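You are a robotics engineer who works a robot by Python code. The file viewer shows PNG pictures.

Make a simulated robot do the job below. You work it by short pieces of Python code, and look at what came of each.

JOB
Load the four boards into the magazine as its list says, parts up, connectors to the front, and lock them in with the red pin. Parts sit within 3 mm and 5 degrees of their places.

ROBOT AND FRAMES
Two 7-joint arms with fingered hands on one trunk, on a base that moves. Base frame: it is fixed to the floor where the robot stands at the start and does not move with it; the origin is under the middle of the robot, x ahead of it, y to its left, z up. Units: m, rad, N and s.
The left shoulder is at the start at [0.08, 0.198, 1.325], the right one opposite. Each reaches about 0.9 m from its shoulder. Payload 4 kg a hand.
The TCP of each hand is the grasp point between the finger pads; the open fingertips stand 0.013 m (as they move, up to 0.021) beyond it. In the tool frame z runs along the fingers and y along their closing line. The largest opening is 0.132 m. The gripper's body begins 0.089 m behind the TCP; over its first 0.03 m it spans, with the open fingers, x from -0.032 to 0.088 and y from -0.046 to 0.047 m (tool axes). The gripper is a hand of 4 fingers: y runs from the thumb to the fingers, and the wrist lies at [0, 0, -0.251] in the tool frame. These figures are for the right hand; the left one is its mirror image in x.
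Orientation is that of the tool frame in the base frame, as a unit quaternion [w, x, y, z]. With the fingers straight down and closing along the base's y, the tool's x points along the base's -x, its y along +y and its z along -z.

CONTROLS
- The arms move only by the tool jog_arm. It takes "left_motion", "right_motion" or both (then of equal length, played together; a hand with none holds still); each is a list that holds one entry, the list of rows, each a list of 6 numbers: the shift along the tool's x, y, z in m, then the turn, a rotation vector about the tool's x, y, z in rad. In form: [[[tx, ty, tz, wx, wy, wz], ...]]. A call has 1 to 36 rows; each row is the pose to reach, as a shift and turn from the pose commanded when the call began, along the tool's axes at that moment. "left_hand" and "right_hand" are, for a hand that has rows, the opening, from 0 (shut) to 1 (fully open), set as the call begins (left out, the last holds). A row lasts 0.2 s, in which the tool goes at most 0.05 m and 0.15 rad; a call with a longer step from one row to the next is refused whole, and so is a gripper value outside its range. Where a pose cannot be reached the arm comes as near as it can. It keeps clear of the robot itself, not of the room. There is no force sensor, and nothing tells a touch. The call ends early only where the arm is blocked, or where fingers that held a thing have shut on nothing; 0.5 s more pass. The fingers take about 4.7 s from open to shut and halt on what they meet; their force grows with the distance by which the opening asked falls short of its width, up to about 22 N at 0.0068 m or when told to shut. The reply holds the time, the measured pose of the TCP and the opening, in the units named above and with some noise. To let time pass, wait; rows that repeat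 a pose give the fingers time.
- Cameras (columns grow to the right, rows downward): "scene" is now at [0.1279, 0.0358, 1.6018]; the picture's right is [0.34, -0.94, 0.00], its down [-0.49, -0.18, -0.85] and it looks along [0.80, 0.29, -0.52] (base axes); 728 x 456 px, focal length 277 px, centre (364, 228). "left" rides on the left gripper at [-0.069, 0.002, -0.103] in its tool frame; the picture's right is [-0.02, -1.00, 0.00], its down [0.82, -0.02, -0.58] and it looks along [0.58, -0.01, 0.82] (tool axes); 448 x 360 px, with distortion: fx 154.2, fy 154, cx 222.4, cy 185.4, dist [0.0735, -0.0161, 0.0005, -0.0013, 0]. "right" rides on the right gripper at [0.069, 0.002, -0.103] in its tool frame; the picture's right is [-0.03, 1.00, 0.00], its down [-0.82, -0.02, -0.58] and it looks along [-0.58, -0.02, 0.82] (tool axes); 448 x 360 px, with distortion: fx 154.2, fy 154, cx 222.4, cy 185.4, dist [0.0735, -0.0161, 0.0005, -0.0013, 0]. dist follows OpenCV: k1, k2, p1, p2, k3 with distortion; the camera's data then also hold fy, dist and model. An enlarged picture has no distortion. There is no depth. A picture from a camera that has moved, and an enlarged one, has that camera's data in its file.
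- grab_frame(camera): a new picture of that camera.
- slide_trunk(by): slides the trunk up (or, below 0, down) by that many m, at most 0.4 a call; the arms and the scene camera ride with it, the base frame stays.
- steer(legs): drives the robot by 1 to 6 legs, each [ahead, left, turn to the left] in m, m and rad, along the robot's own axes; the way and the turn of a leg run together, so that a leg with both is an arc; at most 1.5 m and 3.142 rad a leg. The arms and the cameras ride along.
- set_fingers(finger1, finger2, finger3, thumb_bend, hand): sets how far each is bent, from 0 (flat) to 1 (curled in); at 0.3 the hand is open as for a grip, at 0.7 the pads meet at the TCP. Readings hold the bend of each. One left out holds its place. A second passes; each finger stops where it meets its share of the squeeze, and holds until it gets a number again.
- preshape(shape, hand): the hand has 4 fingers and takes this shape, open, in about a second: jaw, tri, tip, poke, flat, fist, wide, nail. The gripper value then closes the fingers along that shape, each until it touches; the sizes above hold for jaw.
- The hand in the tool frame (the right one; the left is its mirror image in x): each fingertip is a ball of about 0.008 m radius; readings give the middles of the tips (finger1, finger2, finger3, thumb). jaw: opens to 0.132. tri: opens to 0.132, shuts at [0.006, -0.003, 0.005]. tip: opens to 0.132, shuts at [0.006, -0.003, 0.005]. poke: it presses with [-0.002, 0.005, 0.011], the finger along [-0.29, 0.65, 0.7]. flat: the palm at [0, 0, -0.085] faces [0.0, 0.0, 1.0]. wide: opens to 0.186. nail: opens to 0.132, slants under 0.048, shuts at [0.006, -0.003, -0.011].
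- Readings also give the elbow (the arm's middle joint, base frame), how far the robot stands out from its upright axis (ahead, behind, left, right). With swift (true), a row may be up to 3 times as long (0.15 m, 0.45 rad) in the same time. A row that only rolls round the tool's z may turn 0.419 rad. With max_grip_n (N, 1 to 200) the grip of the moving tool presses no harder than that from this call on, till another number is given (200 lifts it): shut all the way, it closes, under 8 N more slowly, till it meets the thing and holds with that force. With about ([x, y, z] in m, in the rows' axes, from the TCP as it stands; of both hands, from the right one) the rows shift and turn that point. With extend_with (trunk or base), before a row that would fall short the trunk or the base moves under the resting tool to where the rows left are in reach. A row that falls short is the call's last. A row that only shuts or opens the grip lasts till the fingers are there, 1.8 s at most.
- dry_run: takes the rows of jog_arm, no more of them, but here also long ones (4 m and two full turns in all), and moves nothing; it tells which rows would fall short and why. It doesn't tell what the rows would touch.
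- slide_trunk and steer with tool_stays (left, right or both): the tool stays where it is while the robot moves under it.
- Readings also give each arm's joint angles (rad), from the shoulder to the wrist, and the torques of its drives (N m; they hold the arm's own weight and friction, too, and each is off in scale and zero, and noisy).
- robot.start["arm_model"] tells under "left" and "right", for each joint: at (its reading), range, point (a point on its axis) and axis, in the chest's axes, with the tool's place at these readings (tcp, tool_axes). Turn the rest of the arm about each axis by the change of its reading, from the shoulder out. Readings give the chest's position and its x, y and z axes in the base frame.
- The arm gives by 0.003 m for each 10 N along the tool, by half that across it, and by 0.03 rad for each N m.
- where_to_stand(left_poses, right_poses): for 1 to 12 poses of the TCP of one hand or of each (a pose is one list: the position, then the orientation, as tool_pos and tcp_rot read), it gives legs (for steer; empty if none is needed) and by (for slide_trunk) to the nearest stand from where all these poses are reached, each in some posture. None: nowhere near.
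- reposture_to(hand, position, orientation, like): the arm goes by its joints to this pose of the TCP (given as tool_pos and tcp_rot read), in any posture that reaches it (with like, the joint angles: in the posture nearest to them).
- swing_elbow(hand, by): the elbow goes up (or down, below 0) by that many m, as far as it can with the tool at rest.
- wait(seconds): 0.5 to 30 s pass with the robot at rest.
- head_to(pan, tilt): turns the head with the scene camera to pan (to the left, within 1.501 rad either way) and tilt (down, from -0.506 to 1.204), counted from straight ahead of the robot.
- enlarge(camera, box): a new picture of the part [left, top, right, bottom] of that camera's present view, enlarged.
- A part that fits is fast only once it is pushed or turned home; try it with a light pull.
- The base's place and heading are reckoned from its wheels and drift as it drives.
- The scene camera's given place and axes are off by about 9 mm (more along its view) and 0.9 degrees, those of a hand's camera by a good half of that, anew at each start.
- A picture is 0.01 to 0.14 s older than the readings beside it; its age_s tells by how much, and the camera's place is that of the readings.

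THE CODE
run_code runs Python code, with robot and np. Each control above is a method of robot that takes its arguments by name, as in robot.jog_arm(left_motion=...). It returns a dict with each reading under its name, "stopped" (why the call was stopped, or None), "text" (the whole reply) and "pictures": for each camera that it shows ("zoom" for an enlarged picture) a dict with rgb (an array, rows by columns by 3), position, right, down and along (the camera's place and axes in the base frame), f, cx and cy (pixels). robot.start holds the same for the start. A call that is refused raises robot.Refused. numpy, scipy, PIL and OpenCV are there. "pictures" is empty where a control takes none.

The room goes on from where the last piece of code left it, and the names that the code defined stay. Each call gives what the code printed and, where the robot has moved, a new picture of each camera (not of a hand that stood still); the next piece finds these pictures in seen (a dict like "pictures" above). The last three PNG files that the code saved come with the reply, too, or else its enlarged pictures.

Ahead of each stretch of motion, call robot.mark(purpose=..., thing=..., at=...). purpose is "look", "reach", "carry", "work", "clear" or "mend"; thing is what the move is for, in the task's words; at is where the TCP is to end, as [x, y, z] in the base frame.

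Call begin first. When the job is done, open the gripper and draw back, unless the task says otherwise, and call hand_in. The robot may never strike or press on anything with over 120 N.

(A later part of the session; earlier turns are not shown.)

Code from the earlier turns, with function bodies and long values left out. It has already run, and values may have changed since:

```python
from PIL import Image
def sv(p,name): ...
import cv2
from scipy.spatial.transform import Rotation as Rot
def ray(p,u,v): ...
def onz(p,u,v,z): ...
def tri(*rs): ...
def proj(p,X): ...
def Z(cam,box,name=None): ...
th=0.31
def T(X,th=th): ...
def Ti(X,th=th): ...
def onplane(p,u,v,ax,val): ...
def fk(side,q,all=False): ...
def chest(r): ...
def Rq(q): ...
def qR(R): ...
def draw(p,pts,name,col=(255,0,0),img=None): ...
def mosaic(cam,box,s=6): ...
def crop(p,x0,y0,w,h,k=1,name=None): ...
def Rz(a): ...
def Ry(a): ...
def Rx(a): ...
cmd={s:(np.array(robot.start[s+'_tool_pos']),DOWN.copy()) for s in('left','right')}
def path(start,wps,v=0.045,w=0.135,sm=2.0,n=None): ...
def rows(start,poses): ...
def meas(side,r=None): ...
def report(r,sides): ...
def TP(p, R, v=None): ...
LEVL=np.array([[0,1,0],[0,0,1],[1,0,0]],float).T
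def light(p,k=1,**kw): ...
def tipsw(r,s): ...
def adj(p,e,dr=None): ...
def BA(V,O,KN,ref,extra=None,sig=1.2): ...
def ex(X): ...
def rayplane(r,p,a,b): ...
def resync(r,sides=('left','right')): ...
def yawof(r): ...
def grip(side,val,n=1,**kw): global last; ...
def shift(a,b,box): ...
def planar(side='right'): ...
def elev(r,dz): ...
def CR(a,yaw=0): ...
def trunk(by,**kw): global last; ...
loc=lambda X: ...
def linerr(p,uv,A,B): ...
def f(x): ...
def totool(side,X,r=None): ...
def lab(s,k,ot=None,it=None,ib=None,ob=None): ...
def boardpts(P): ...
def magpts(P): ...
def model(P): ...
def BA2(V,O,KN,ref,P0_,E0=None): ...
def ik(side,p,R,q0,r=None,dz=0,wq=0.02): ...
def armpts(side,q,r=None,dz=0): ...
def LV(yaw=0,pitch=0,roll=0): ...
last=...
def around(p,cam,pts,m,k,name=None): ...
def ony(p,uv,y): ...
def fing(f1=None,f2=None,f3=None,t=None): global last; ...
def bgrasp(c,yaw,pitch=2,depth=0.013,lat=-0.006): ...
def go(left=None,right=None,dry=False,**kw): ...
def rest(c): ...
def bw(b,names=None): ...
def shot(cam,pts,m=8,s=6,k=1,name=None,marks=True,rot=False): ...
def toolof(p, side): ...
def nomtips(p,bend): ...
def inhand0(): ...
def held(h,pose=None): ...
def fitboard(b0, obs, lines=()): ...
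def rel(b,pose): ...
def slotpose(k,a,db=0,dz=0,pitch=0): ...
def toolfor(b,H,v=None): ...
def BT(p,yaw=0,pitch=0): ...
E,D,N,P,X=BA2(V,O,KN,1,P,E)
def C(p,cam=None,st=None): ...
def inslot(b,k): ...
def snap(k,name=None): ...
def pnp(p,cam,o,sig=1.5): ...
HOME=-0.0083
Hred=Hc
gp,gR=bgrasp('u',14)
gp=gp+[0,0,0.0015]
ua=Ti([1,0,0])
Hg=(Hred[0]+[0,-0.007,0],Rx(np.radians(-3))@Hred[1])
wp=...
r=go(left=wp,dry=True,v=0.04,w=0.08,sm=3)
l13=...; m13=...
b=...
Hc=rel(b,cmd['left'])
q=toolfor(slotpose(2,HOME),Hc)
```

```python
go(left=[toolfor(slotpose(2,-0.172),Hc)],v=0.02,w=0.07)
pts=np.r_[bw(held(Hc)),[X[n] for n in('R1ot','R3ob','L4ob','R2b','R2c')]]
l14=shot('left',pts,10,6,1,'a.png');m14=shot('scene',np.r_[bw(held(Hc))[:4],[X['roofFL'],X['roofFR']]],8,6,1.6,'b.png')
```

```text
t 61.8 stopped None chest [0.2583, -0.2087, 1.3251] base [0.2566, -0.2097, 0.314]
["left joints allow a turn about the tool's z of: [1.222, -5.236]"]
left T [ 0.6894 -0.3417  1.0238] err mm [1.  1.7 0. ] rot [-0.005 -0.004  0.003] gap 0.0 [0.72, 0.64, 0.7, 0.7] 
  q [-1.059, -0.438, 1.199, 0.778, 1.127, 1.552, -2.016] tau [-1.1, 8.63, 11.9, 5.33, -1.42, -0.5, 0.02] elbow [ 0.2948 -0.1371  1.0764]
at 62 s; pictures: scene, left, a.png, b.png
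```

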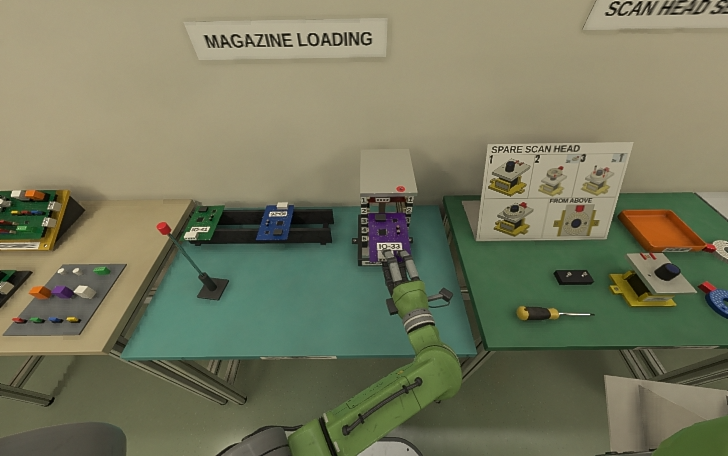

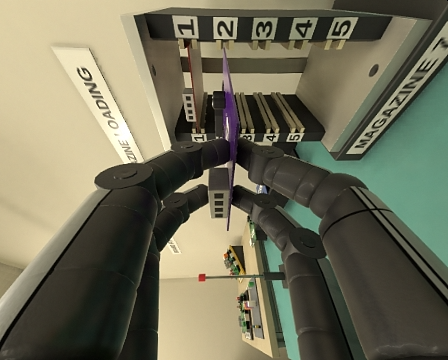

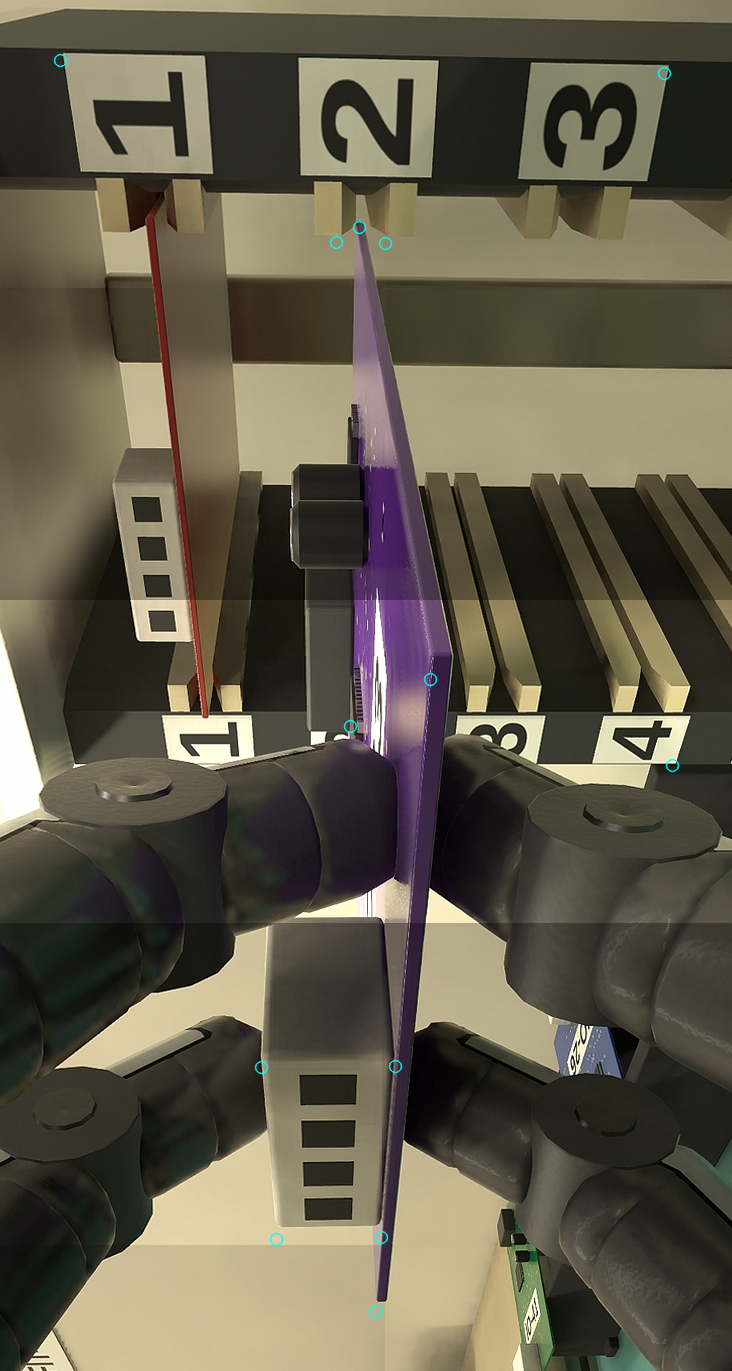

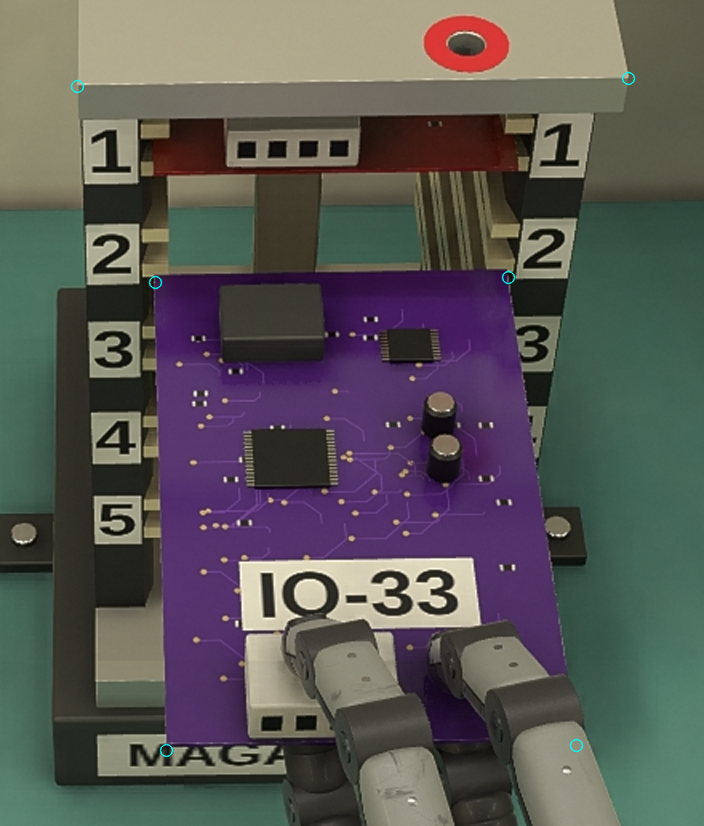

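```python
pnp(l14,'left',{**lab('R',1,(63,53),(82,172),(212,174),(205,56)),**lab('R',2,(298,58),(301,175),(431,177),(438,61)),**lab('R',3,(530,63),(519,179),(649,181),(668,66)),**lab('L',1,None,(162,715),(251,715)),**lab('L',3,None,(459,715),(545,715)),**lab('L',4,(593,763),(604,715),(690,714),(677,762))})
pnp(m14,'scene',{**lab('L',1,None,None,(138,184),(84,185)),**lab('L',2,(85,226),(139,225),(140,284),(87,285)),**lab('L',3,(88,324),(140,323),(141,377),(90,378)),**lab('L',4,(91,414),(142,413),(143,463),(93,464)),**lab('L',5,(94,497),(143,496),(143,544),(96,545)),**lab('R',1,None,None,(531,178),(587,177)),**lab('R',2,(581,220),(525,221),(519,279),(573,278)),**dict(roofFL=(77,85),roofFR=(628,77))})
b=fitboard(held(Hc),[(l14,'left',dict(FR=(433,655),FRu=(452,654),FL=(377,1300),BR=(356,222),BRu=(364,222)),1.5),(m14,'scene',dict(BL=(154,276),BR=(508,269),FL=(166,743)),1.5)])
inslot(b,2);Hc=rel(b,cmd['left'])
def insert(k,b,Hc,name,end=HOME+0.002):
    s=slotpose(k,0);c=(bw(b)[:4]-s[0])@s[1]
    if np.abs(c[2:,2]).max()>0.003 or abs(c[2:,1].mean())>0.003: print('not lined up');return
    wp=[toolfor(slotpose(k,-0.163,dz=0.0),Hc,0.008),toolfor(slotpose(k,-0.138,dz=0.0),Hc,0.008),toolfor(slotpose(k,-0.025),Hc,0.018),toolfor(slotpose(k,end),Hc,0.006)]
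    r=go(left=wp,dry=True)
    if 'every row is in reach' in r['text']:
        robot.mark(purpose='carry',thing=f'{name} into slot {k}, pressed home',at=[float(x) for x in wp[-1][0]])
        go(left=wp);print(last['left_fingertips']);return snap(k,'a.png')
s4=insert(2,b,Hc,'purple board IO-33')
```

```text
pnp [-0.7  0.5  0.5 -0.4 -0.6  0.5] rms 0.45
pnp [ 0.9 -0.7  1.9 -0.6 -1.6  0.1] rms 0.76
res [-1.5 -0.3  1.3  0.4 -0.  -0.3 -0.1 -0.   0.5  0.   0.3 -1.  -0.4 -0.1  0.2  1.1  0.5  0.4  0. ]
board T [ 0.6785 -0.3372  1.0236] ypr deg [ 0.92 -0.21  0.  ] corners [array([ 0.6777, -0.2872,  1.0236]), array([ 0.6793, -0.3872,  1.0236]), array([ 0.8377, -0.2846,  1.0242]), array([ 0.8393, -0.3846,  1.0242])]
corners vs slot mm (in,left,up) FL,FR,BL,BR [[-170.7, 49.9, 0.5], [-170.4, -50.1, 0.5], [-10.7, 50.3, 1.1], [-10.4, -49.7, 1.1]] ypr [ 0.17 -0.21  0.  ]
16 every row is in reach
left fingertips at the last pose, as now bent (base frame): [[0.928, -0.078, 1.028], [0.912, -0.046, 1.042], [0.911, -0.046, 1.016], [0.929, -0.077, 1.015]]
t 65.4 stopped None chest [0.2557, -0.2105, 1.3247] base [0.2563, -0.2098, 0.314]
["left joints allow a turn about the tool's z of: [1.222, -5.061]"]
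left T [ 0.8451 -0.3397  1.0246] err mm [-7.5  1.5  1.4] rot [-0.004 -0.021  0.003] gap 0.0 [0.72, 0.63, 0.7, 0.69] 
  q [-0.759, 0.075, 0.895, 0.501, 1.194, 1.18, -1.796] tau [2.04, 19.78, 14.24, 6.25, -1.39, -1.51, -0.08] elbow [ 0.3847 -0.192   1.0907]
[[-0.017, 0.0044, 0.0016], [0.0175, 0.0182, 0.0061], [0.0175, -0.0084, 0.0043], [-0.0184, -0.0084, 0.0048]]
at 65 s; pictures: scene, right, left, a.png
```

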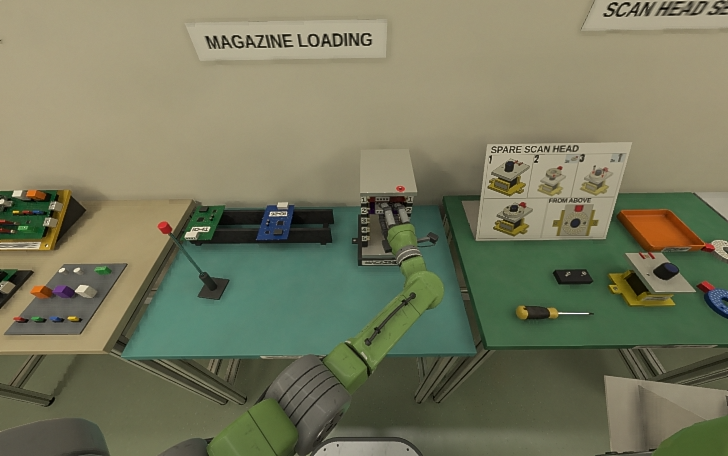

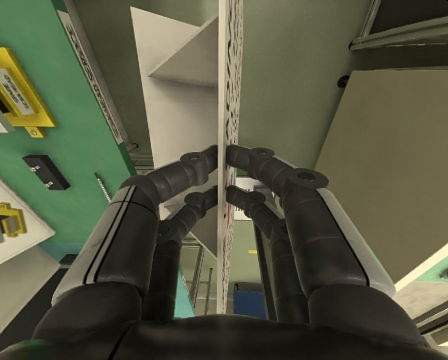

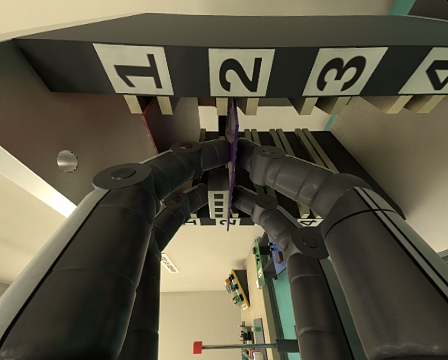

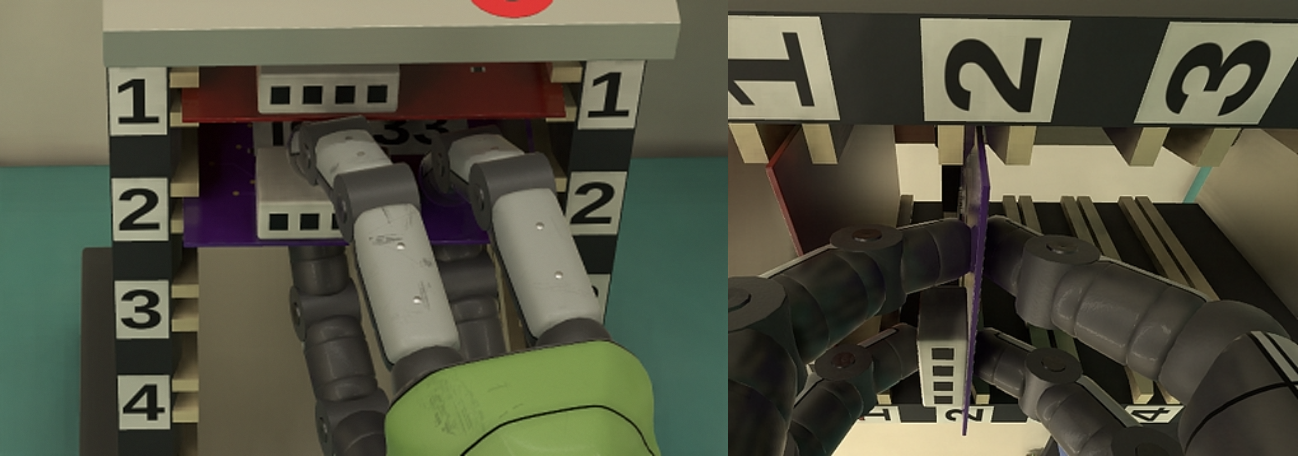

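```python
w_=toolfor(slotpose(2,-0.024),Hc,0.01)
robot.mark(purpose='mend',thing='purple board IO-33: free the knuckle from the red board',at=[float(x) for x in w_[0]])
go(left=[w_],sm=1)
fing(.645,.57,.645,.645)
s5=snap(2,'a.png')
```

```text
t 66.5 stopped None chest [0.2582, -0.2099, 1.3237] base [0.2567, -0.2097, 0.314]
["left joints allow a turn about the tool's z of: [1.222, -5.061]"]
left T [ 0.835  -0.3395  1.0238] err mm [0.2 1.9 0.6] rot [-0.003 -0.004 -0.002] gap 0.0 [0.71, 0.63, 0.7, 0.7] 
  q [-0.775, 0.0, 0.958, 0.534, 1.225, 1.185, -1.838] tau [0.15, 13.61, 12.82, 5.91, -1.3, -0.06, 0.03] elbow [ 0.376  -0.1875  1.0931]
t 67.8 stopped None chest [0.2597, -0.2097, 1.3245] base [0.2565, -0.2097, 0.314]
left T [ 0.8349 -0.3402  1.0221] err mm [ 0.   1.2 -1.1] rot [-0.005 -0.006 -0.002] gap 0.0209 [0.64, 0.56, 0.64, 0.64] 
  q [-0.777, 0.002, 0.955, 0.532, 1.222, 1.19, -1.836] tau [-0.65, 15.18, 13.31, 6.31, -1.71, -0.5, 0.04] elbow [ 0.376  -0.1875  1.0931]
  tips [[-0.0171, 0.0185, 0.0051], [0.0184, 0.0299, 0.0058], [0.0177, -0.0174, 0.0045], [-0.0193, -0.0186, 0.005]]
at 68 s; pictures: scene, right, left, a.png
```

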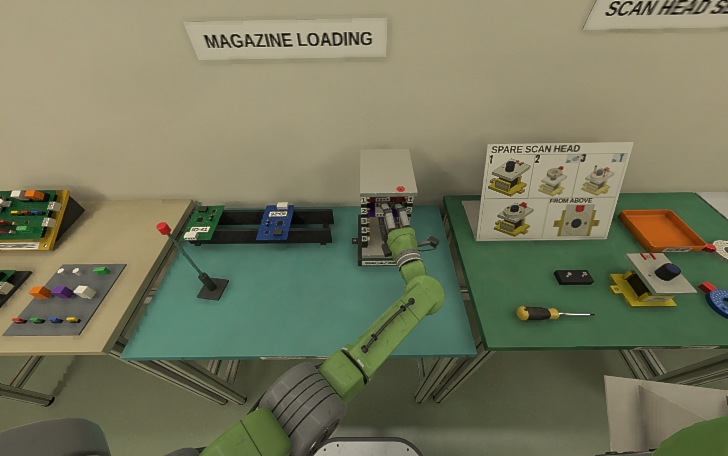

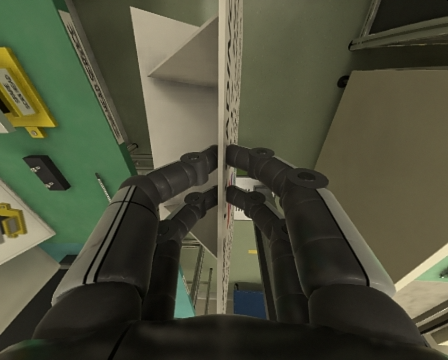

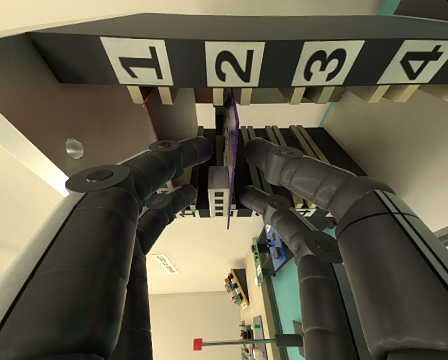

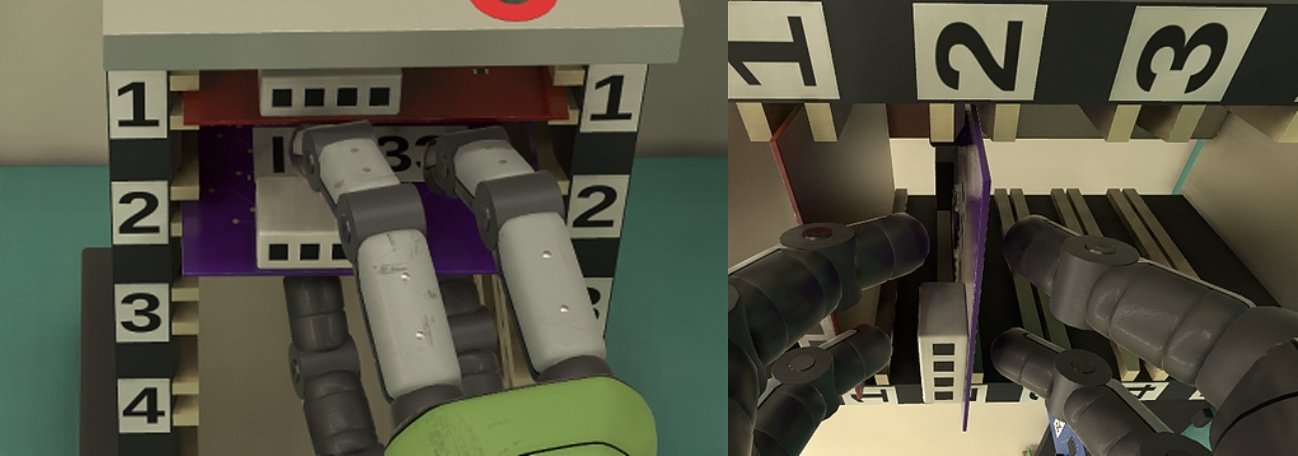

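```python
def tipto(k,a,b_,h,R,tip,v=None):
    s=slotpose(k,0);return (s[0]+s[1]@[a,b_,h]-R@np.array(tip),R)+((v,) if v else ())
def pushhome(k,a_now,name,over=0.0035,R=None,back=0.034):
    c=cmd['left'];R=c[1] if R is None else R;ua=slotpose(k,0)[1][:,0];tip=[-0.018,0.018,0.005]
    wp=[(c[0]-back*ua,c[1],0.014),tipto(k,a_now-0.016,0.004,0.007,R,tip,0.016),tipto(k,HOME-0.0065+over,0.004,0.007,R,tip,0.007)]
    r=go(left=wp,dry=True,sm=1.5)
    if 'every row is in reach' in r['text']:
        robot.mark(purpose='work',thing=f'press the {name} home in slot {k}',at=[float(x) for x in wp[-1][0]])
        go(left=wp,sm=1.5);print(last['left_fingertips']);return snap(k,'a.png')
s6=pushhome(2,-0.024,'purple board')
```

```text
10 every row is in reach
left fingertips at the last pose, as now bent (base frame): [[0.899, -0.059, 1.031], [0.881, -0.028, 1.043], [0.879, -0.028, 0.995], [0.898, -0.06, 0.995]]
t 70.4 stopped None chest [0.255, -0.2092, 1.325] base [0.2563, -0.2097, 0.314]
["left joints allow a turn about the tool's z of: [1.396, -5.061]"]
left T [ 0.8235 -0.3132  1.0134] err mm [-4.4  1.1  0.8] rot [-0.002 -0.011 -0.003] gap 0.0182 [0.66, 0.56, 0.64, 0.64] 
  q [-0.75, -0.113, 1.004, 0.595, 1.223, 1.155, -1.813] tau [0.97, 14.94, 12.26, 5.19, -0.61, -0.69, -0.02] elbow [ 0.358  -0.1659  1.0814]
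[[-0.0182, 0.0145, 0.004], [0.0175, 0.0307, 0.0052], [0.0177, -0.0174, 0.0045], [-0.0193, -0.0186, 0.005]]
at 70 s; pictures: scene, left, a.png
```

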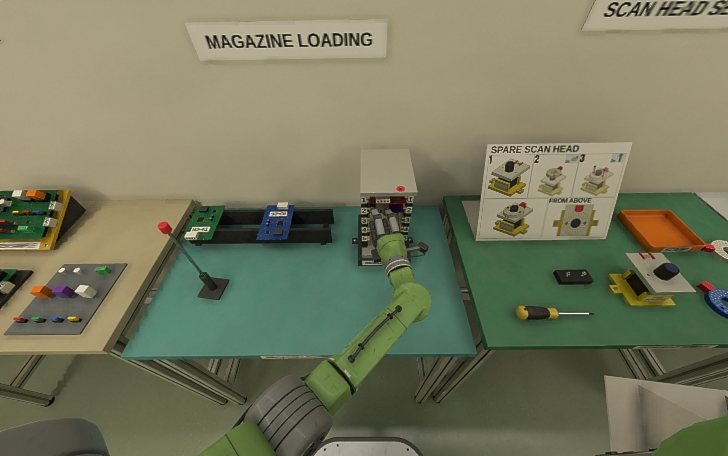

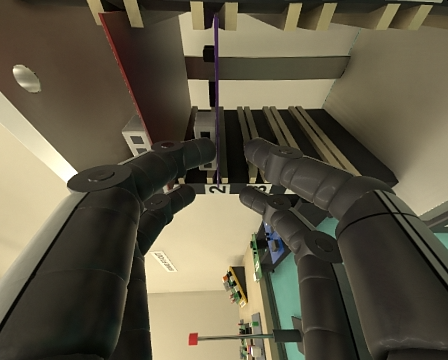

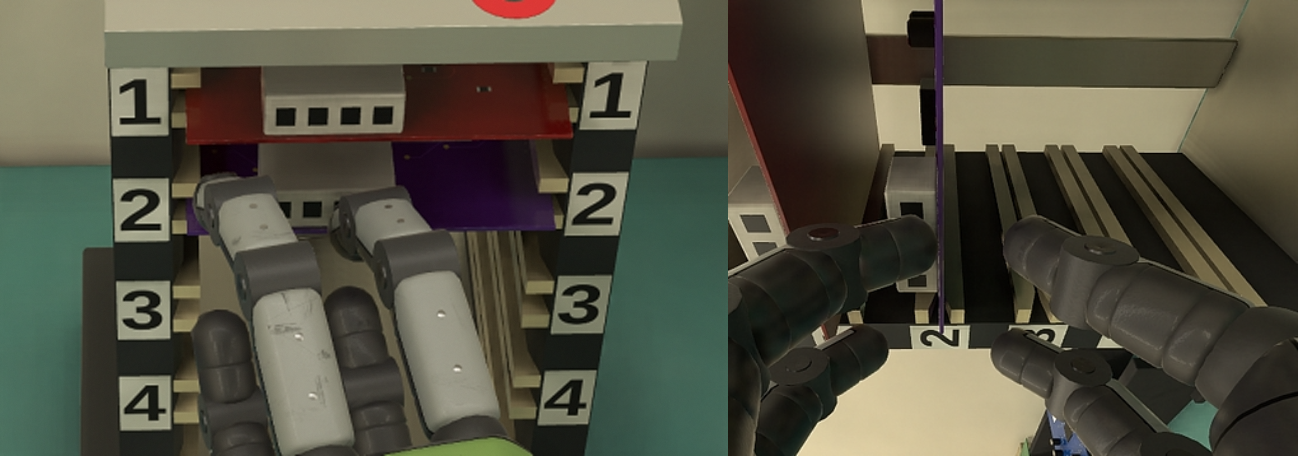

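```python
def repush(k,name,a_now=-0.016,over=0.002):
    c=cmd['left'];R=c[1];ua=slotpose(k,0)[1][:,0];tip=[-0.018,0.018,0.005]
    wp=[(c[0]-0.024*ua,R,0.014),tipto(k,a_now-0.02,0.004,0.0065,R,tip,0.016),tipto(k,HOME-0.0065+over,0.004,0.0065,R,tip,0.007)]
    r=go(left=wp,dry=True,sm=1.5)
    if 'every row is in reach' in r['text']:
        robot.mark(purpose='mend',thing=f'press the {name} home again in slot {k}',at=[float(x) for x in wp[-1][0]])
        go(left=wp,sm=1.5);print(last['left_fingertips']);return snap(k,'a.png')
s7=repush(1,'red board')
Z('scene',[100,190,230,370],'b.png');
```

```text
10 every row is in reach
left fingertips at the last pose, as now bent (base frame): [[0.896, -0.06, 1.067], [0.879, -0.029, 1.084], [0.877, -0.029, 1.035], [0.896, -0.06, 1.034]]
t 72.9 stopped None chest [0.2553, -0.2092, 1.325] base [0.2563, -0.2097, 0.314]
["left joints allow a turn about the tool's z of: [1.222, -5.236]"]
left T [ 0.8212 -0.3147  1.0532] err mm [-5.2 -0.3  0.9] rot [-0.002 -0.009 -0.001] gap 0.0195 [0.65, 0.56, 0.64, 0.64] 
  q [-0.752, -0.171, 1.117, 0.639, 1.29, 1.161, -1.937] tau [0.78, 13.29, 12.4, 5.42, -0.53, -0.94, 0.01] elbow [ 0.3547 -0.1651  1.0891]
[[-0.018, 0.0168, 0.0058], [0.0172, 0.0303, 0.006], [0.0177, -0.0174, 0.0045], [-0.0193, -0.0186, 0.005]]
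at 73 s; pictures: scene, left, a.png, b.png
```

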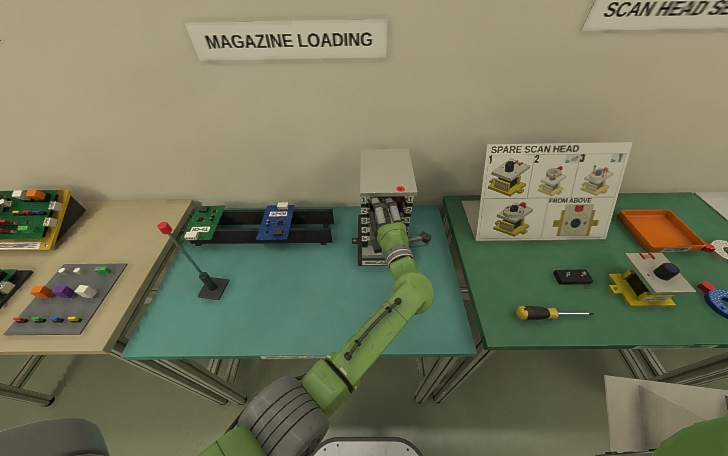

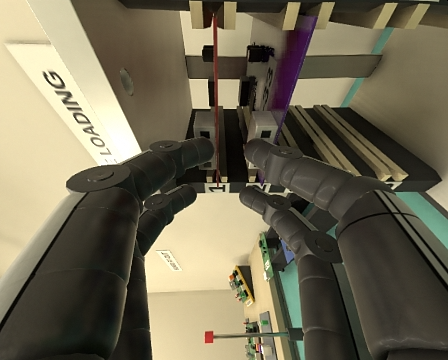

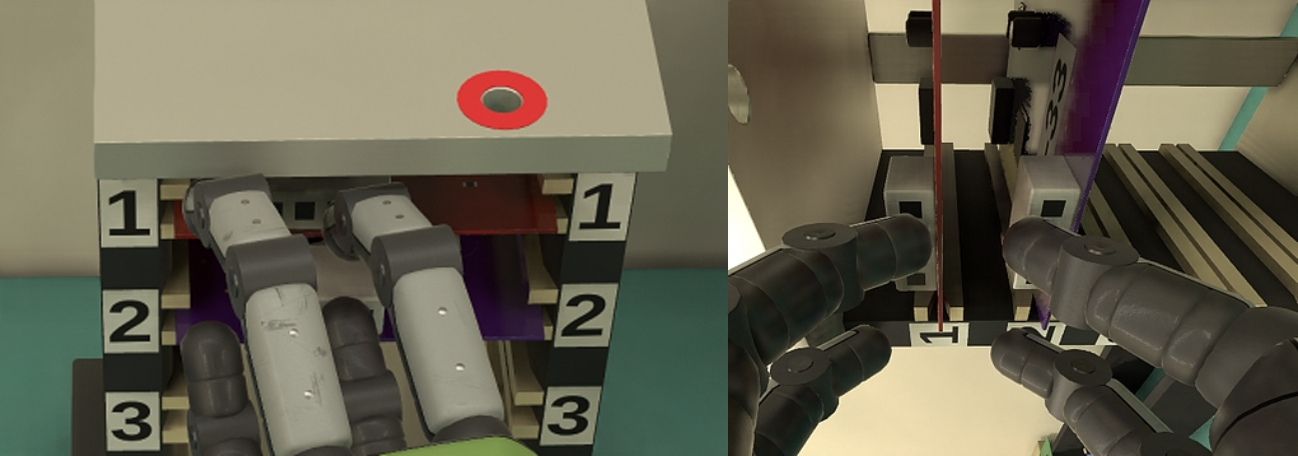

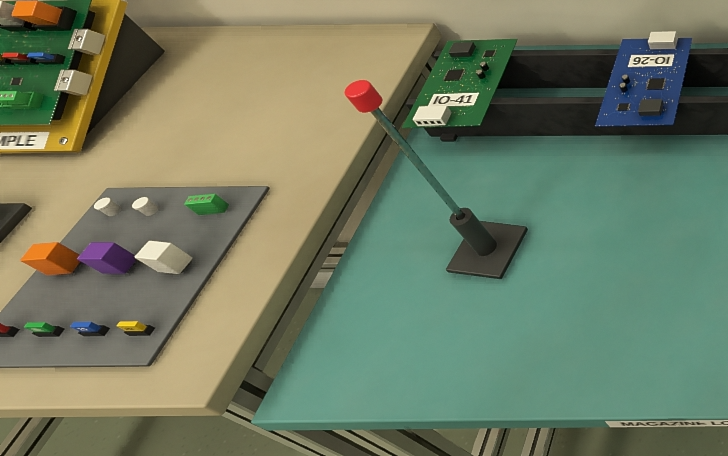

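```python
zz=C(Z('scene',[100,190,230,370]),'scene')
print('left bench',[ (T(onz(zz,222,406,z)),T(onz(zz,437,24,z))) for z in (0.82,0.835,0.85)])
PIN=np.array([0.730,0.193])
gp,gR=bgrasp('g',-5,pitch=2.5,depth=0.0135,lat=0.025);gp=gp+[0,0,0.001];pre_=gp-gR@[0,0,0.03];print(gp,pre_)
c=cmd['left']
wp=[(c[0]-0.04*ua,c[1],0.025),TP([0.785,-0.2,0.97],LV(8,-6)),TP([0.84,-0.06,0.96],LV(-5,-10)),TP([0.85,0.04,1.01],LV(-14,-8)),TP([0.85,0.06,1.19],LV(-14,-5)),TP([0.848,0.325,1.19],LV(-5,0)),TP(pre_+[0,0.012,0.22],gR),TP(pre_+[0,0.006,0.125],gR)]
HANDS=[((0,0,z),0.036) for z in np.arange(-0.2,-0.08,0.02)]+[((0,0,-0.251),0.06),((0,0,-0.215),0.05),((-0.076,0,-0.124),0.02),((-0.05,0,-0.13),0.014),((0.035,0,-0.125),0.024)]+[((sx*.018,sy*y,z),0.013) for sx in(1,-1) for sy in(1,-1) for y,z in((.025,.003),(.037,-.016),(.042,-.045),(.038,-.07),(.036,-.1))]
def clear_pin(poses,dz=0):
    q=np.array(last['left_joint angles']);out=[]
    for p,R in poses:
        q,e=ik('left',p,R,q,dz=dz);_,_,pts,_=armpts('left',q,dz=dz)
        sp=[(T(p+R@np.array(x)),r_) for x,r_ in HANDS]+[(pts[3]+(pts[5]-pts[3])*s,0.06) for s in np.linspace(0,1,8)]
        d=min(np.linalg.norm([*(x[:2]-PIN),max(0,x[2]-1.085)])-r_-0.013 for x,r_ in sp)
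        out.append((round(d*1e3),q.round(1).tolist(),round(e,3)))
    return out
for o in clear_pin(path(cmd['left'],wp,0.045,0.135,2)): print(o)
r=go(left=wp,dry=True)
```

```text
left bench [(array([0.5403, 0.3934, 0.82  ]), array([1.1201, 0.4129, 0.82  ])), (array([0.5355, 0.3797, 0.835 ]), array([1.1036, 0.3988, 0.835 ])), (array([0.5308, 0.366 , 0.85  ]), array([1.0871, 0.3848, 0.85  ]))]
[0.8775 0.3041 0.8713] [0.8476 0.3057 0.8726]
(449, [-0.8, -0.2, 1.1, 0.6, 1.3, 1.2, -1.9], np.float64(0.0))
(452, [-0.8, -0.2, 1.1, 0.7, 1.3, 1.2, -2.0], np.float64(0.0))
(448, [-0.8, -0.3, 1.2, 0.7, 1.3, 1.2, -1.9], np.float64(0.0))
(416, [-0.7, -0.4, 1.1, 0.8, 1.2, 1.0, -1.7], np.float64(0.0))
(376, [-0.6, -0.5, 1.0, 0.9, 1.1, 0.9, -1.5], np.float64(0.0))
(332, [-0.5, -0.5, 0.9, 0.9, 0.9, 0.8, -1.3], np.float64(0.0))
(282, [-0.3, -0.4, 0.8, 1.0, 0.7, 0.5, -0.9], np.float64(0.0))
(230, [-0.1, -0.4, 0.7, 1.0, 0.1, 0.4, -0.3], np.float64(0.001))
(179, [0.1, -0.4, 0.8, 0.9, -0.5, 0.5, 0.3], np.float64(0.001))
(131, [0.2, -0.3, 0.9, 0.7, -0.9, 0.7, 0.6], np.float64(0.0))
(85, [0.4, -0.3, 1.0, 0.6, -1.2, 0.8, 0.8], np.float64(0.0))
(56, [0.5, -0.3, 1.1, 0.6, -1.4, 0.9, 0.9], np.float64(0.0))
(46, [0.5, -0.4, 1.3, 0.6, -1.5, 0.9, 1.1], np.float64(0.0))
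(42, [0.5, -0.4, 1.4, 0.6, -1.7, 0.9, 1.3], np.float64(0.0))
(56, [0.5, -0.4, 1.6, 0.6, -1.8, 0.9, 1.4], np.float64(0.0))
(66, [0.5, -0.4, 1.6, 0.5, -1.9, 0.9, 1.5], np.float64(0.0))
(52, [0.6, -0.3, 1.6, 0.5, -1.9, 1.0, 1.5], np.float64(0.0))
(43, [0.7, -0.2, 1.5, 0.4, -1.9, 1.0, 1.5], np.float64(0.0))
(43, [0.8, -0.0, 1.4, 0.3, -1.9, 1.1, 1.5], np.float64(0.0))
(61, [0.8, 0.1, 1.3, 0.3, -2.0, 1.1, 1.4], np.float64(0.0))
(77, [0.9, 0.3, 1.2, 0.2, -2.0, 1.1, 1.4], np.float64(0.0))
(72, [0.9, 0.4, 1.1, 0.2, -1.9, 1.1, 1.4], np.float64(0.0))
(46, [0.9, 0.4, 1.0, 0.2, -1.9, 1.1, 1.3], np.float64(0.0))
(24, [0.9, 0.4, 0.9, 0.2, -1.9, 1.1, 1.2], np.float64(0.0))
(20, [0.9, 0.4, 0.8, 0.2, -1.8, 1.1, 1.1], np.float64(0.0))
(18, [0.9, 0.5, 0.6, 0.2, -1.7, 1.1, 1.0], np.float64(0.0))
(17, [0.9, 0.5, 0.5, 0.2, -1.7, 1.1, 0.9], np.float64(0.0))
27 every row is in reach
left fingertips at the last pose, as now bent (base frame): [[0.721, 0.54, 1.012], [0.713, 0.575, 1.025], [0.711, 0.574, 0.977], [0.72, 0.538, 0.977]]
at 73 s; pictures: scene, 439_zoom.png
```

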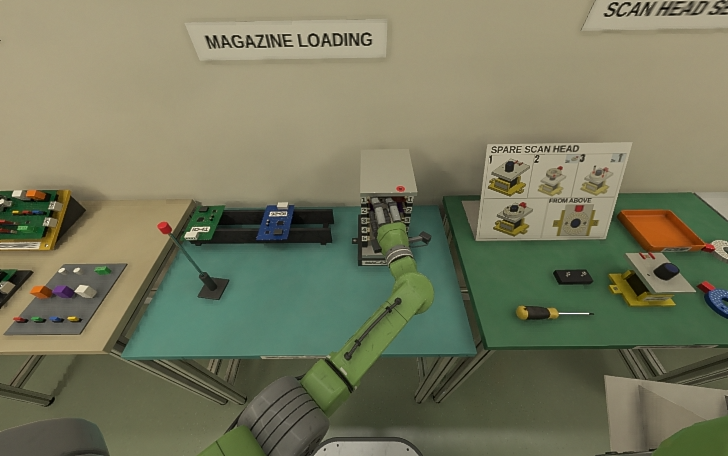

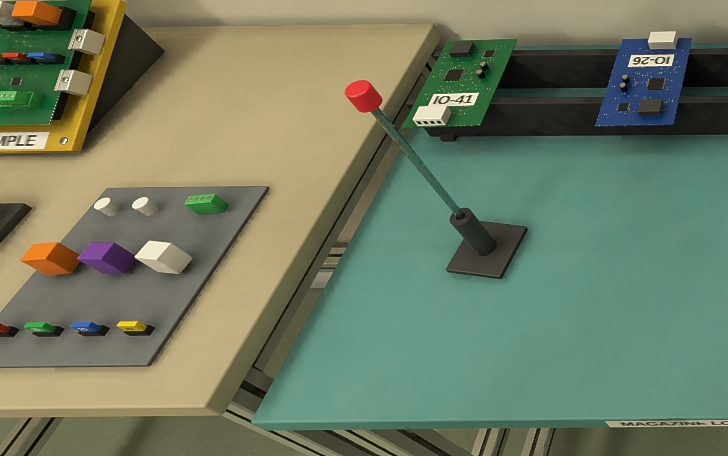

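```python
wp=[(c[0]-0.04*ua,c[1],0.025),TP([0.785,-0.2,0.97],LV(8,-6)),TP([0.84,-0.06,0.96],LV(-5,-12),0.035),TP([0.85,0.04,1.01],LV(-14,-8),0.035),TP([0.85,0.06,1.19],LV(-14,-5)),TP([0.848,0.33,1.19],LV(-5,0)),TP(pre_+[0,0.018,0.22],gR),TP(pre_+[0,0.006,0.125],gR,0.035)]
robot.mark(purpose='reach',thing='green board IO-41',at=[float(x) for x in Ti(gp)])
r=go(left=wp)
s8=snap(2);sv(s8[0],'a.png');Z('scene',[100,180,260,330],'b.png');
```

```text
t 79.4 stopped None chest [0.2581, -0.2071, 1.3244] base [0.2566, -0.2097, 0.314]
["left joints allow a turn about the tool's z of: [4.189, -2.094]"]
left T [0.8469 0.3132 0.9951] err mm [-0.6  1.5 -2.5] rot [-0.007 -0.004  0.004] gap 0.021 [0.64, 0.56, 0.64, 0.64] 
  q [0.871, 0.473, 0.504, 0.36, -1.74, 1.096, 1.018] tau [-0.94, 17.95, 11.8, 4.99, 1.0, 0.3, 0.09] elbow [0.4108 0.1068 1.1112]
at 79 s; pictures: scene, left, a.png, b.png
```

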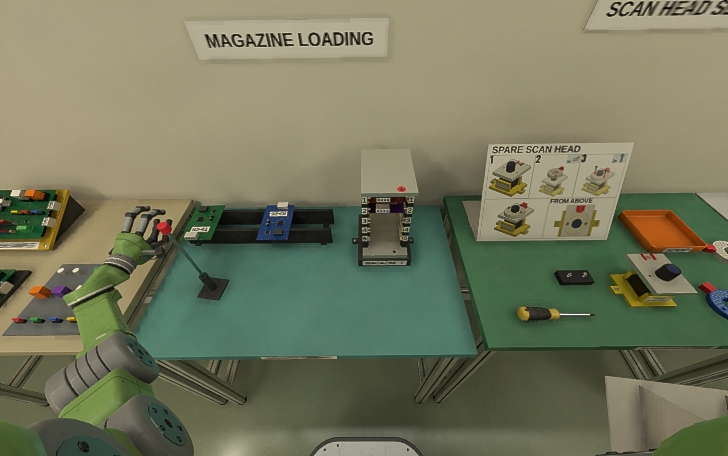

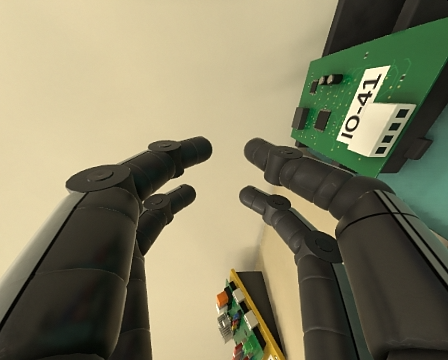

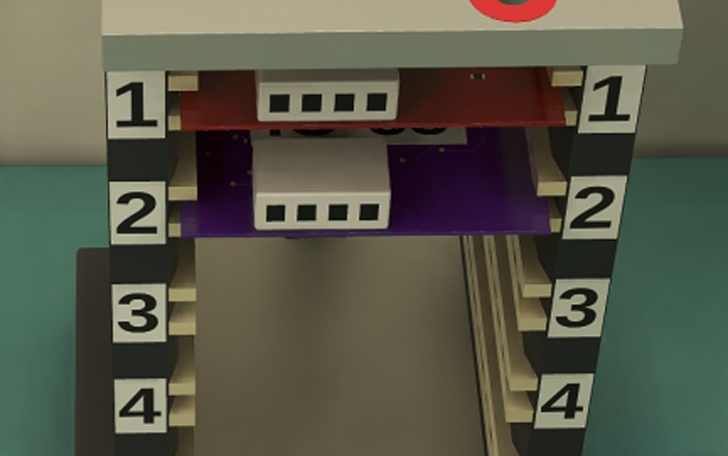

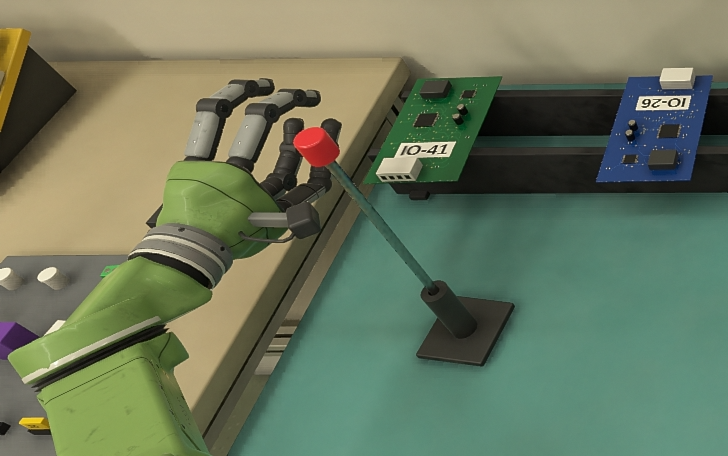

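```python
fing(.56,.645,.645,.645)
trunk(-0.122)
print(last['left_fingertips'])
pts=bw(rest('g'))
l15=shot('left',np.r_[pts,tipsw(last,'left')],12,6,1,'a.png');Z('scene',[60,150,240,320],'b.png');print(T(toolof(l15,'left')[0]),T(cmd['left'][0]))
```

```text
t 80.7 stopped None chest [0.2583, -0.2071, 1.3244] base [0.2566, -0.2097, 0.314]
left T [0.848  0.3132 0.996 ] err mm [ 0.4  1.5 -1.6] rot [-0.004 -0.002  0.005] gap 0.0338 [0.56, 0.64, 0.64, 0.64] 
  q [0.871, 0.468, 0.51, 0.361, -1.742, 1.094, 1.021] tau [-0.8, 17.88, 11.96, 5.42, 1.06, 0.37, 0.04] elbow [0.409  0.1044 1.1105]
  tips [[-0.018, 0.0309, 0.0062], [0.0181, 0.0177, 0.005], [0.0177, -0.0174, 0.0045], [-0.0193, -0.0186, 0.005]]
t 82.9 stopped None chest [0.2587, -0.207, 1.204] base [0.2566, -0.2097, 0.314]
left T [0.8473 0.3125 0.8742] err mm [-0.2  0.8 -1.4] rot [-0.004 -0.002  0.005] gap 0.0338 [0.56, 0.64, 0.64, 0.64] 
  q [0.871, 0.456, 0.518, 0.374, -1.751, 1.093, 1.033] tau [-0.77, 18.22, 11.76, 5.12, 1.18, 0.39, 0.01] elbow [0.4109 0.1031 0.9829]
right T [ 0.2964 -1.0117  0.9544] err mm [-3.6 -1.7  2.4] rot [-0.001  0.002  0.005] gap 0.0017 [0.71, 0.71, 0.71, 0.69] 
  q [1.538, 0.527, 1.197, 0.255, 2.126, 2.608, -2.585] tau [0.42, 15.52, 14.19, 7.01, 0.27, 0.1, 0.08] elbow [ 0.2724 -0.7149  1.1167]
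[[-0.018, 0.0309, 0.0062], [0.0181, 0.0177, 0.005], [0.0177, -0.0174, 0.0045], [-0.0193, -0.0186, 0.005]]
[0.8462 0.3114 0.8715] [0.8476 0.3117 0.8756]
at 83 s; pictures: scene, right, left, a.png, b.png
```

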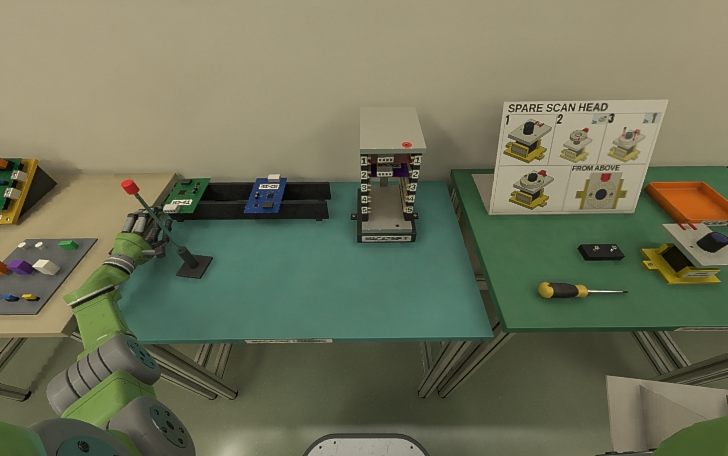

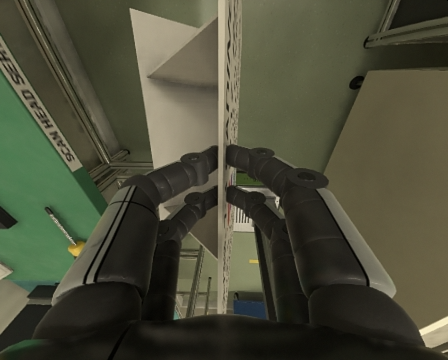

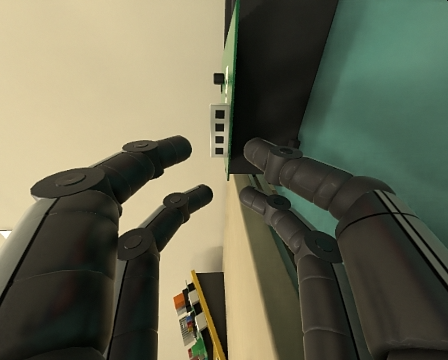

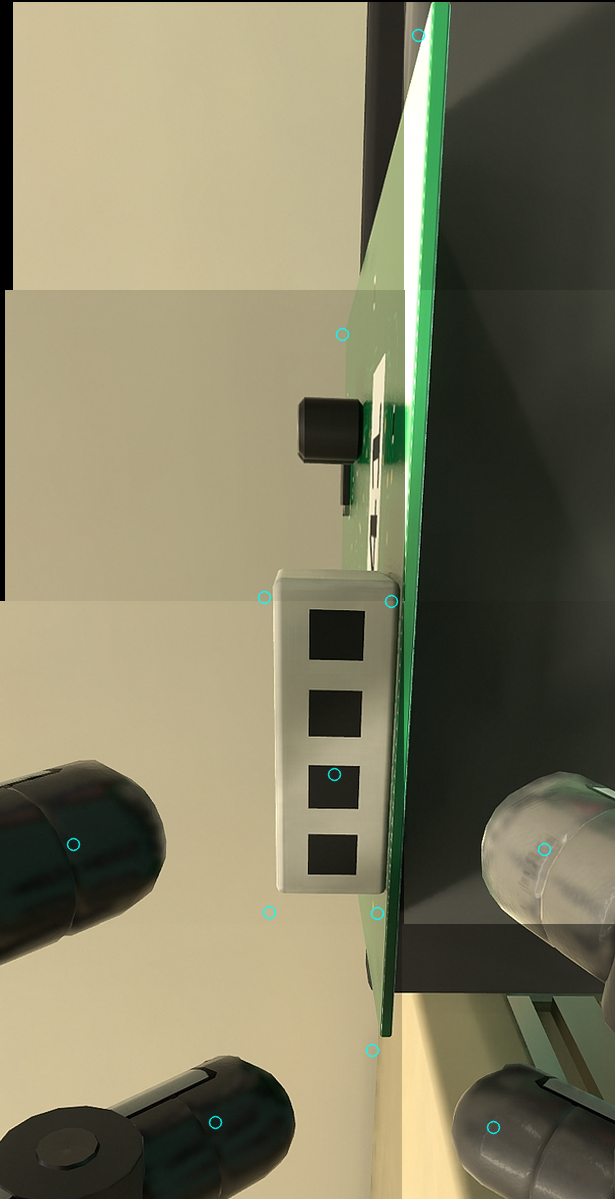

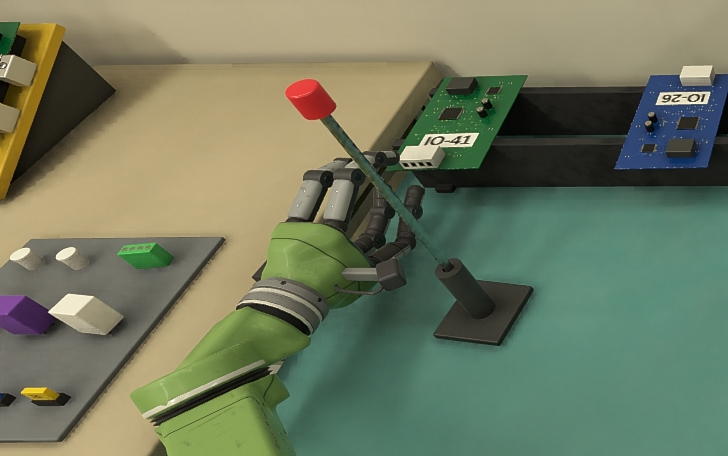

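```python
g2=gp+[0.002,-0.0015,0.002]
go(left=[TP(g2-gR@[0,0,0.022],gR),TP(g2,gR)],v=0.012)
a1=Z('left',[175,85,275,225]);m1=Z('scene',[140,175,220,230])
Image.fromarray(np.hstack([m1['rgb'],cv2.resize(a1['rgb'],(570,456))])).save('a.png')
fing(.65,.735,.715,.715)
a2=Z('left',[165,10,285,240],'b.png')
```

```text
t 84.2 stopped None chest [0.259, -0.2068, 1.204] base [0.2566, -0.2097, 0.314]
["left joints allow a turn about the tool's z of: [4.014, -2.094]"]
left T [0.879  0.3049 0.8712] err mm [-0.5  2.2 -2.1] rot [-0.005 -0.002  0.004] gap 0.0338 [0.56, 0.64, 0.64, 0.64] 
  q [0.815, 0.604, 0.374, 0.318, -1.67, 1.04, 0.97] tau [-0.46, 18.99, 11.67, 5.15, 1.0, 0.45, 0.01] elbow [0.4324 0.1096 1.0009]
t 85.4 stopped None chest [0.2589, -0.2072, 1.204] base [0.2566, -0.2097, 0.314]
left T [0.878  0.3052 0.8711] err mm [-1.5  2.6 -2.2] rot [-0.003 -0.003  0.003] gap 0.0119 [0.63, 0.72, 0.7, 0.7] 
  q [0.815, 0.604, 0.374, 0.318, -1.672, 1.04, 0.97] tau [-0.54, 17.42, 10.4, 4.51, 0.66, 0.12, 0.06] elbow [0.4324 0.1096 1.0009]
  tips [[-0.0183, 0.0193, 0.0065], [0.018, 0.0043, 0.003], [0.0183, -0.0081, 0.0052], [-0.0179, -0.0074, 0.0052]]
at 85 s; pictures: scene, left, a.png, b.png
```

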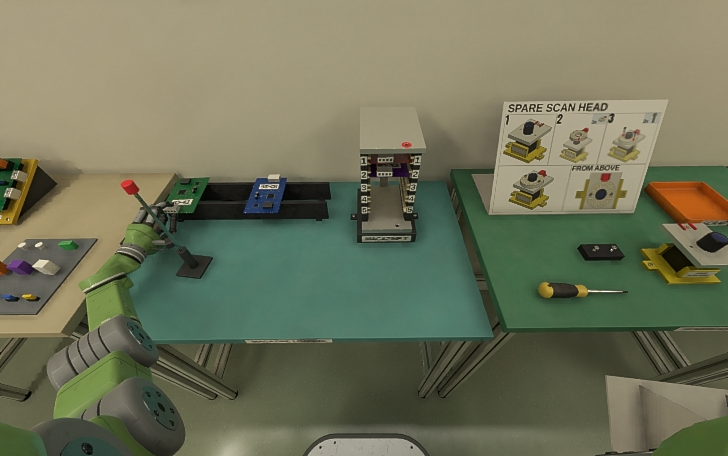

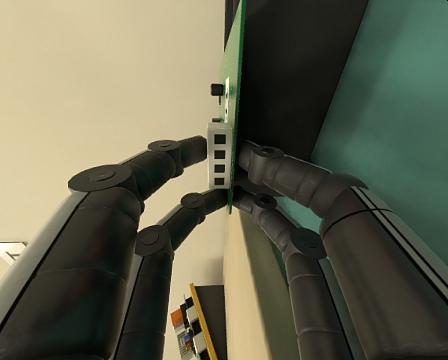

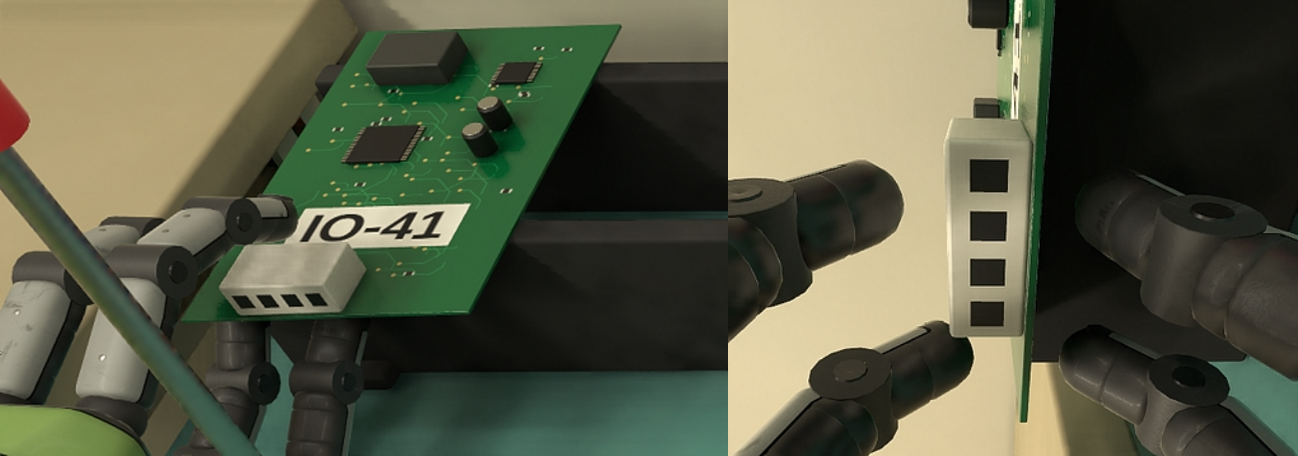

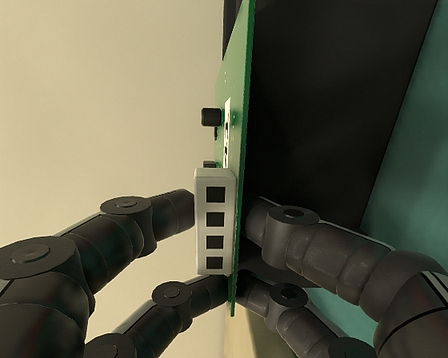

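```python
Hg=rel(rest('g'),cmd['left'])
robot.mark(purpose='carry',thing='green board IO-41 to slot 4',at=[float(x) for x in toolfor(slotpose(4,-0.03),Hg)[0]])
trunk(0.12)
a2=Z('left',[165,10,285,240],'a.png');print(last['left_fingertips'])
m16=shot('scene',bw(held(Hg))[:4],10,6,1.2,'b.png')
```

```text
t 87.3 stopped None chest [0.258, -0.2058, 1.3167] base [0.2566, -0.2097, 0.314]
left T [0.8807 0.3038 0.9907] err mm [ 1.2  1.2 -2.6] rot [-0.005 -0.     0.002] gap 0.0119 [0.63, 0.72, 0.7, 0.7] 
  q [0.813, 0.583, 0.436, 0.276, -1.672, 1.037, 0.974] tau [-0.65, 18.91, 12.58, 5.6, 1.12, 0.48, 0.08] elbow [0.4361 0.1086 1.1183]
right T [ 0.2984 -1.0096  1.0752] err mm [-1.6  0.4  3.2] rot [-0.     0.005  0.005] gap 0.0017 [0.71, 0.71, 0.71, 0.69] 
  q [1.538, 0.534, 1.223, 0.216, 2.133, 2.597, -2.576] tau [0.42, 16.27, 14.73, 6.58, 0.16, 0.28, -0.01] elbow [ 0.2709 -0.7168  1.2386]
[[-0.0183, 0.0193, 0.0065], [0.018, 0.0043, 0.003], [0.0183, -0.0081, 0.0052], [-0.0185, -0.0072, 0.0056]]
at 87 s; pictures: scene, right, left, a.png, b.png
```

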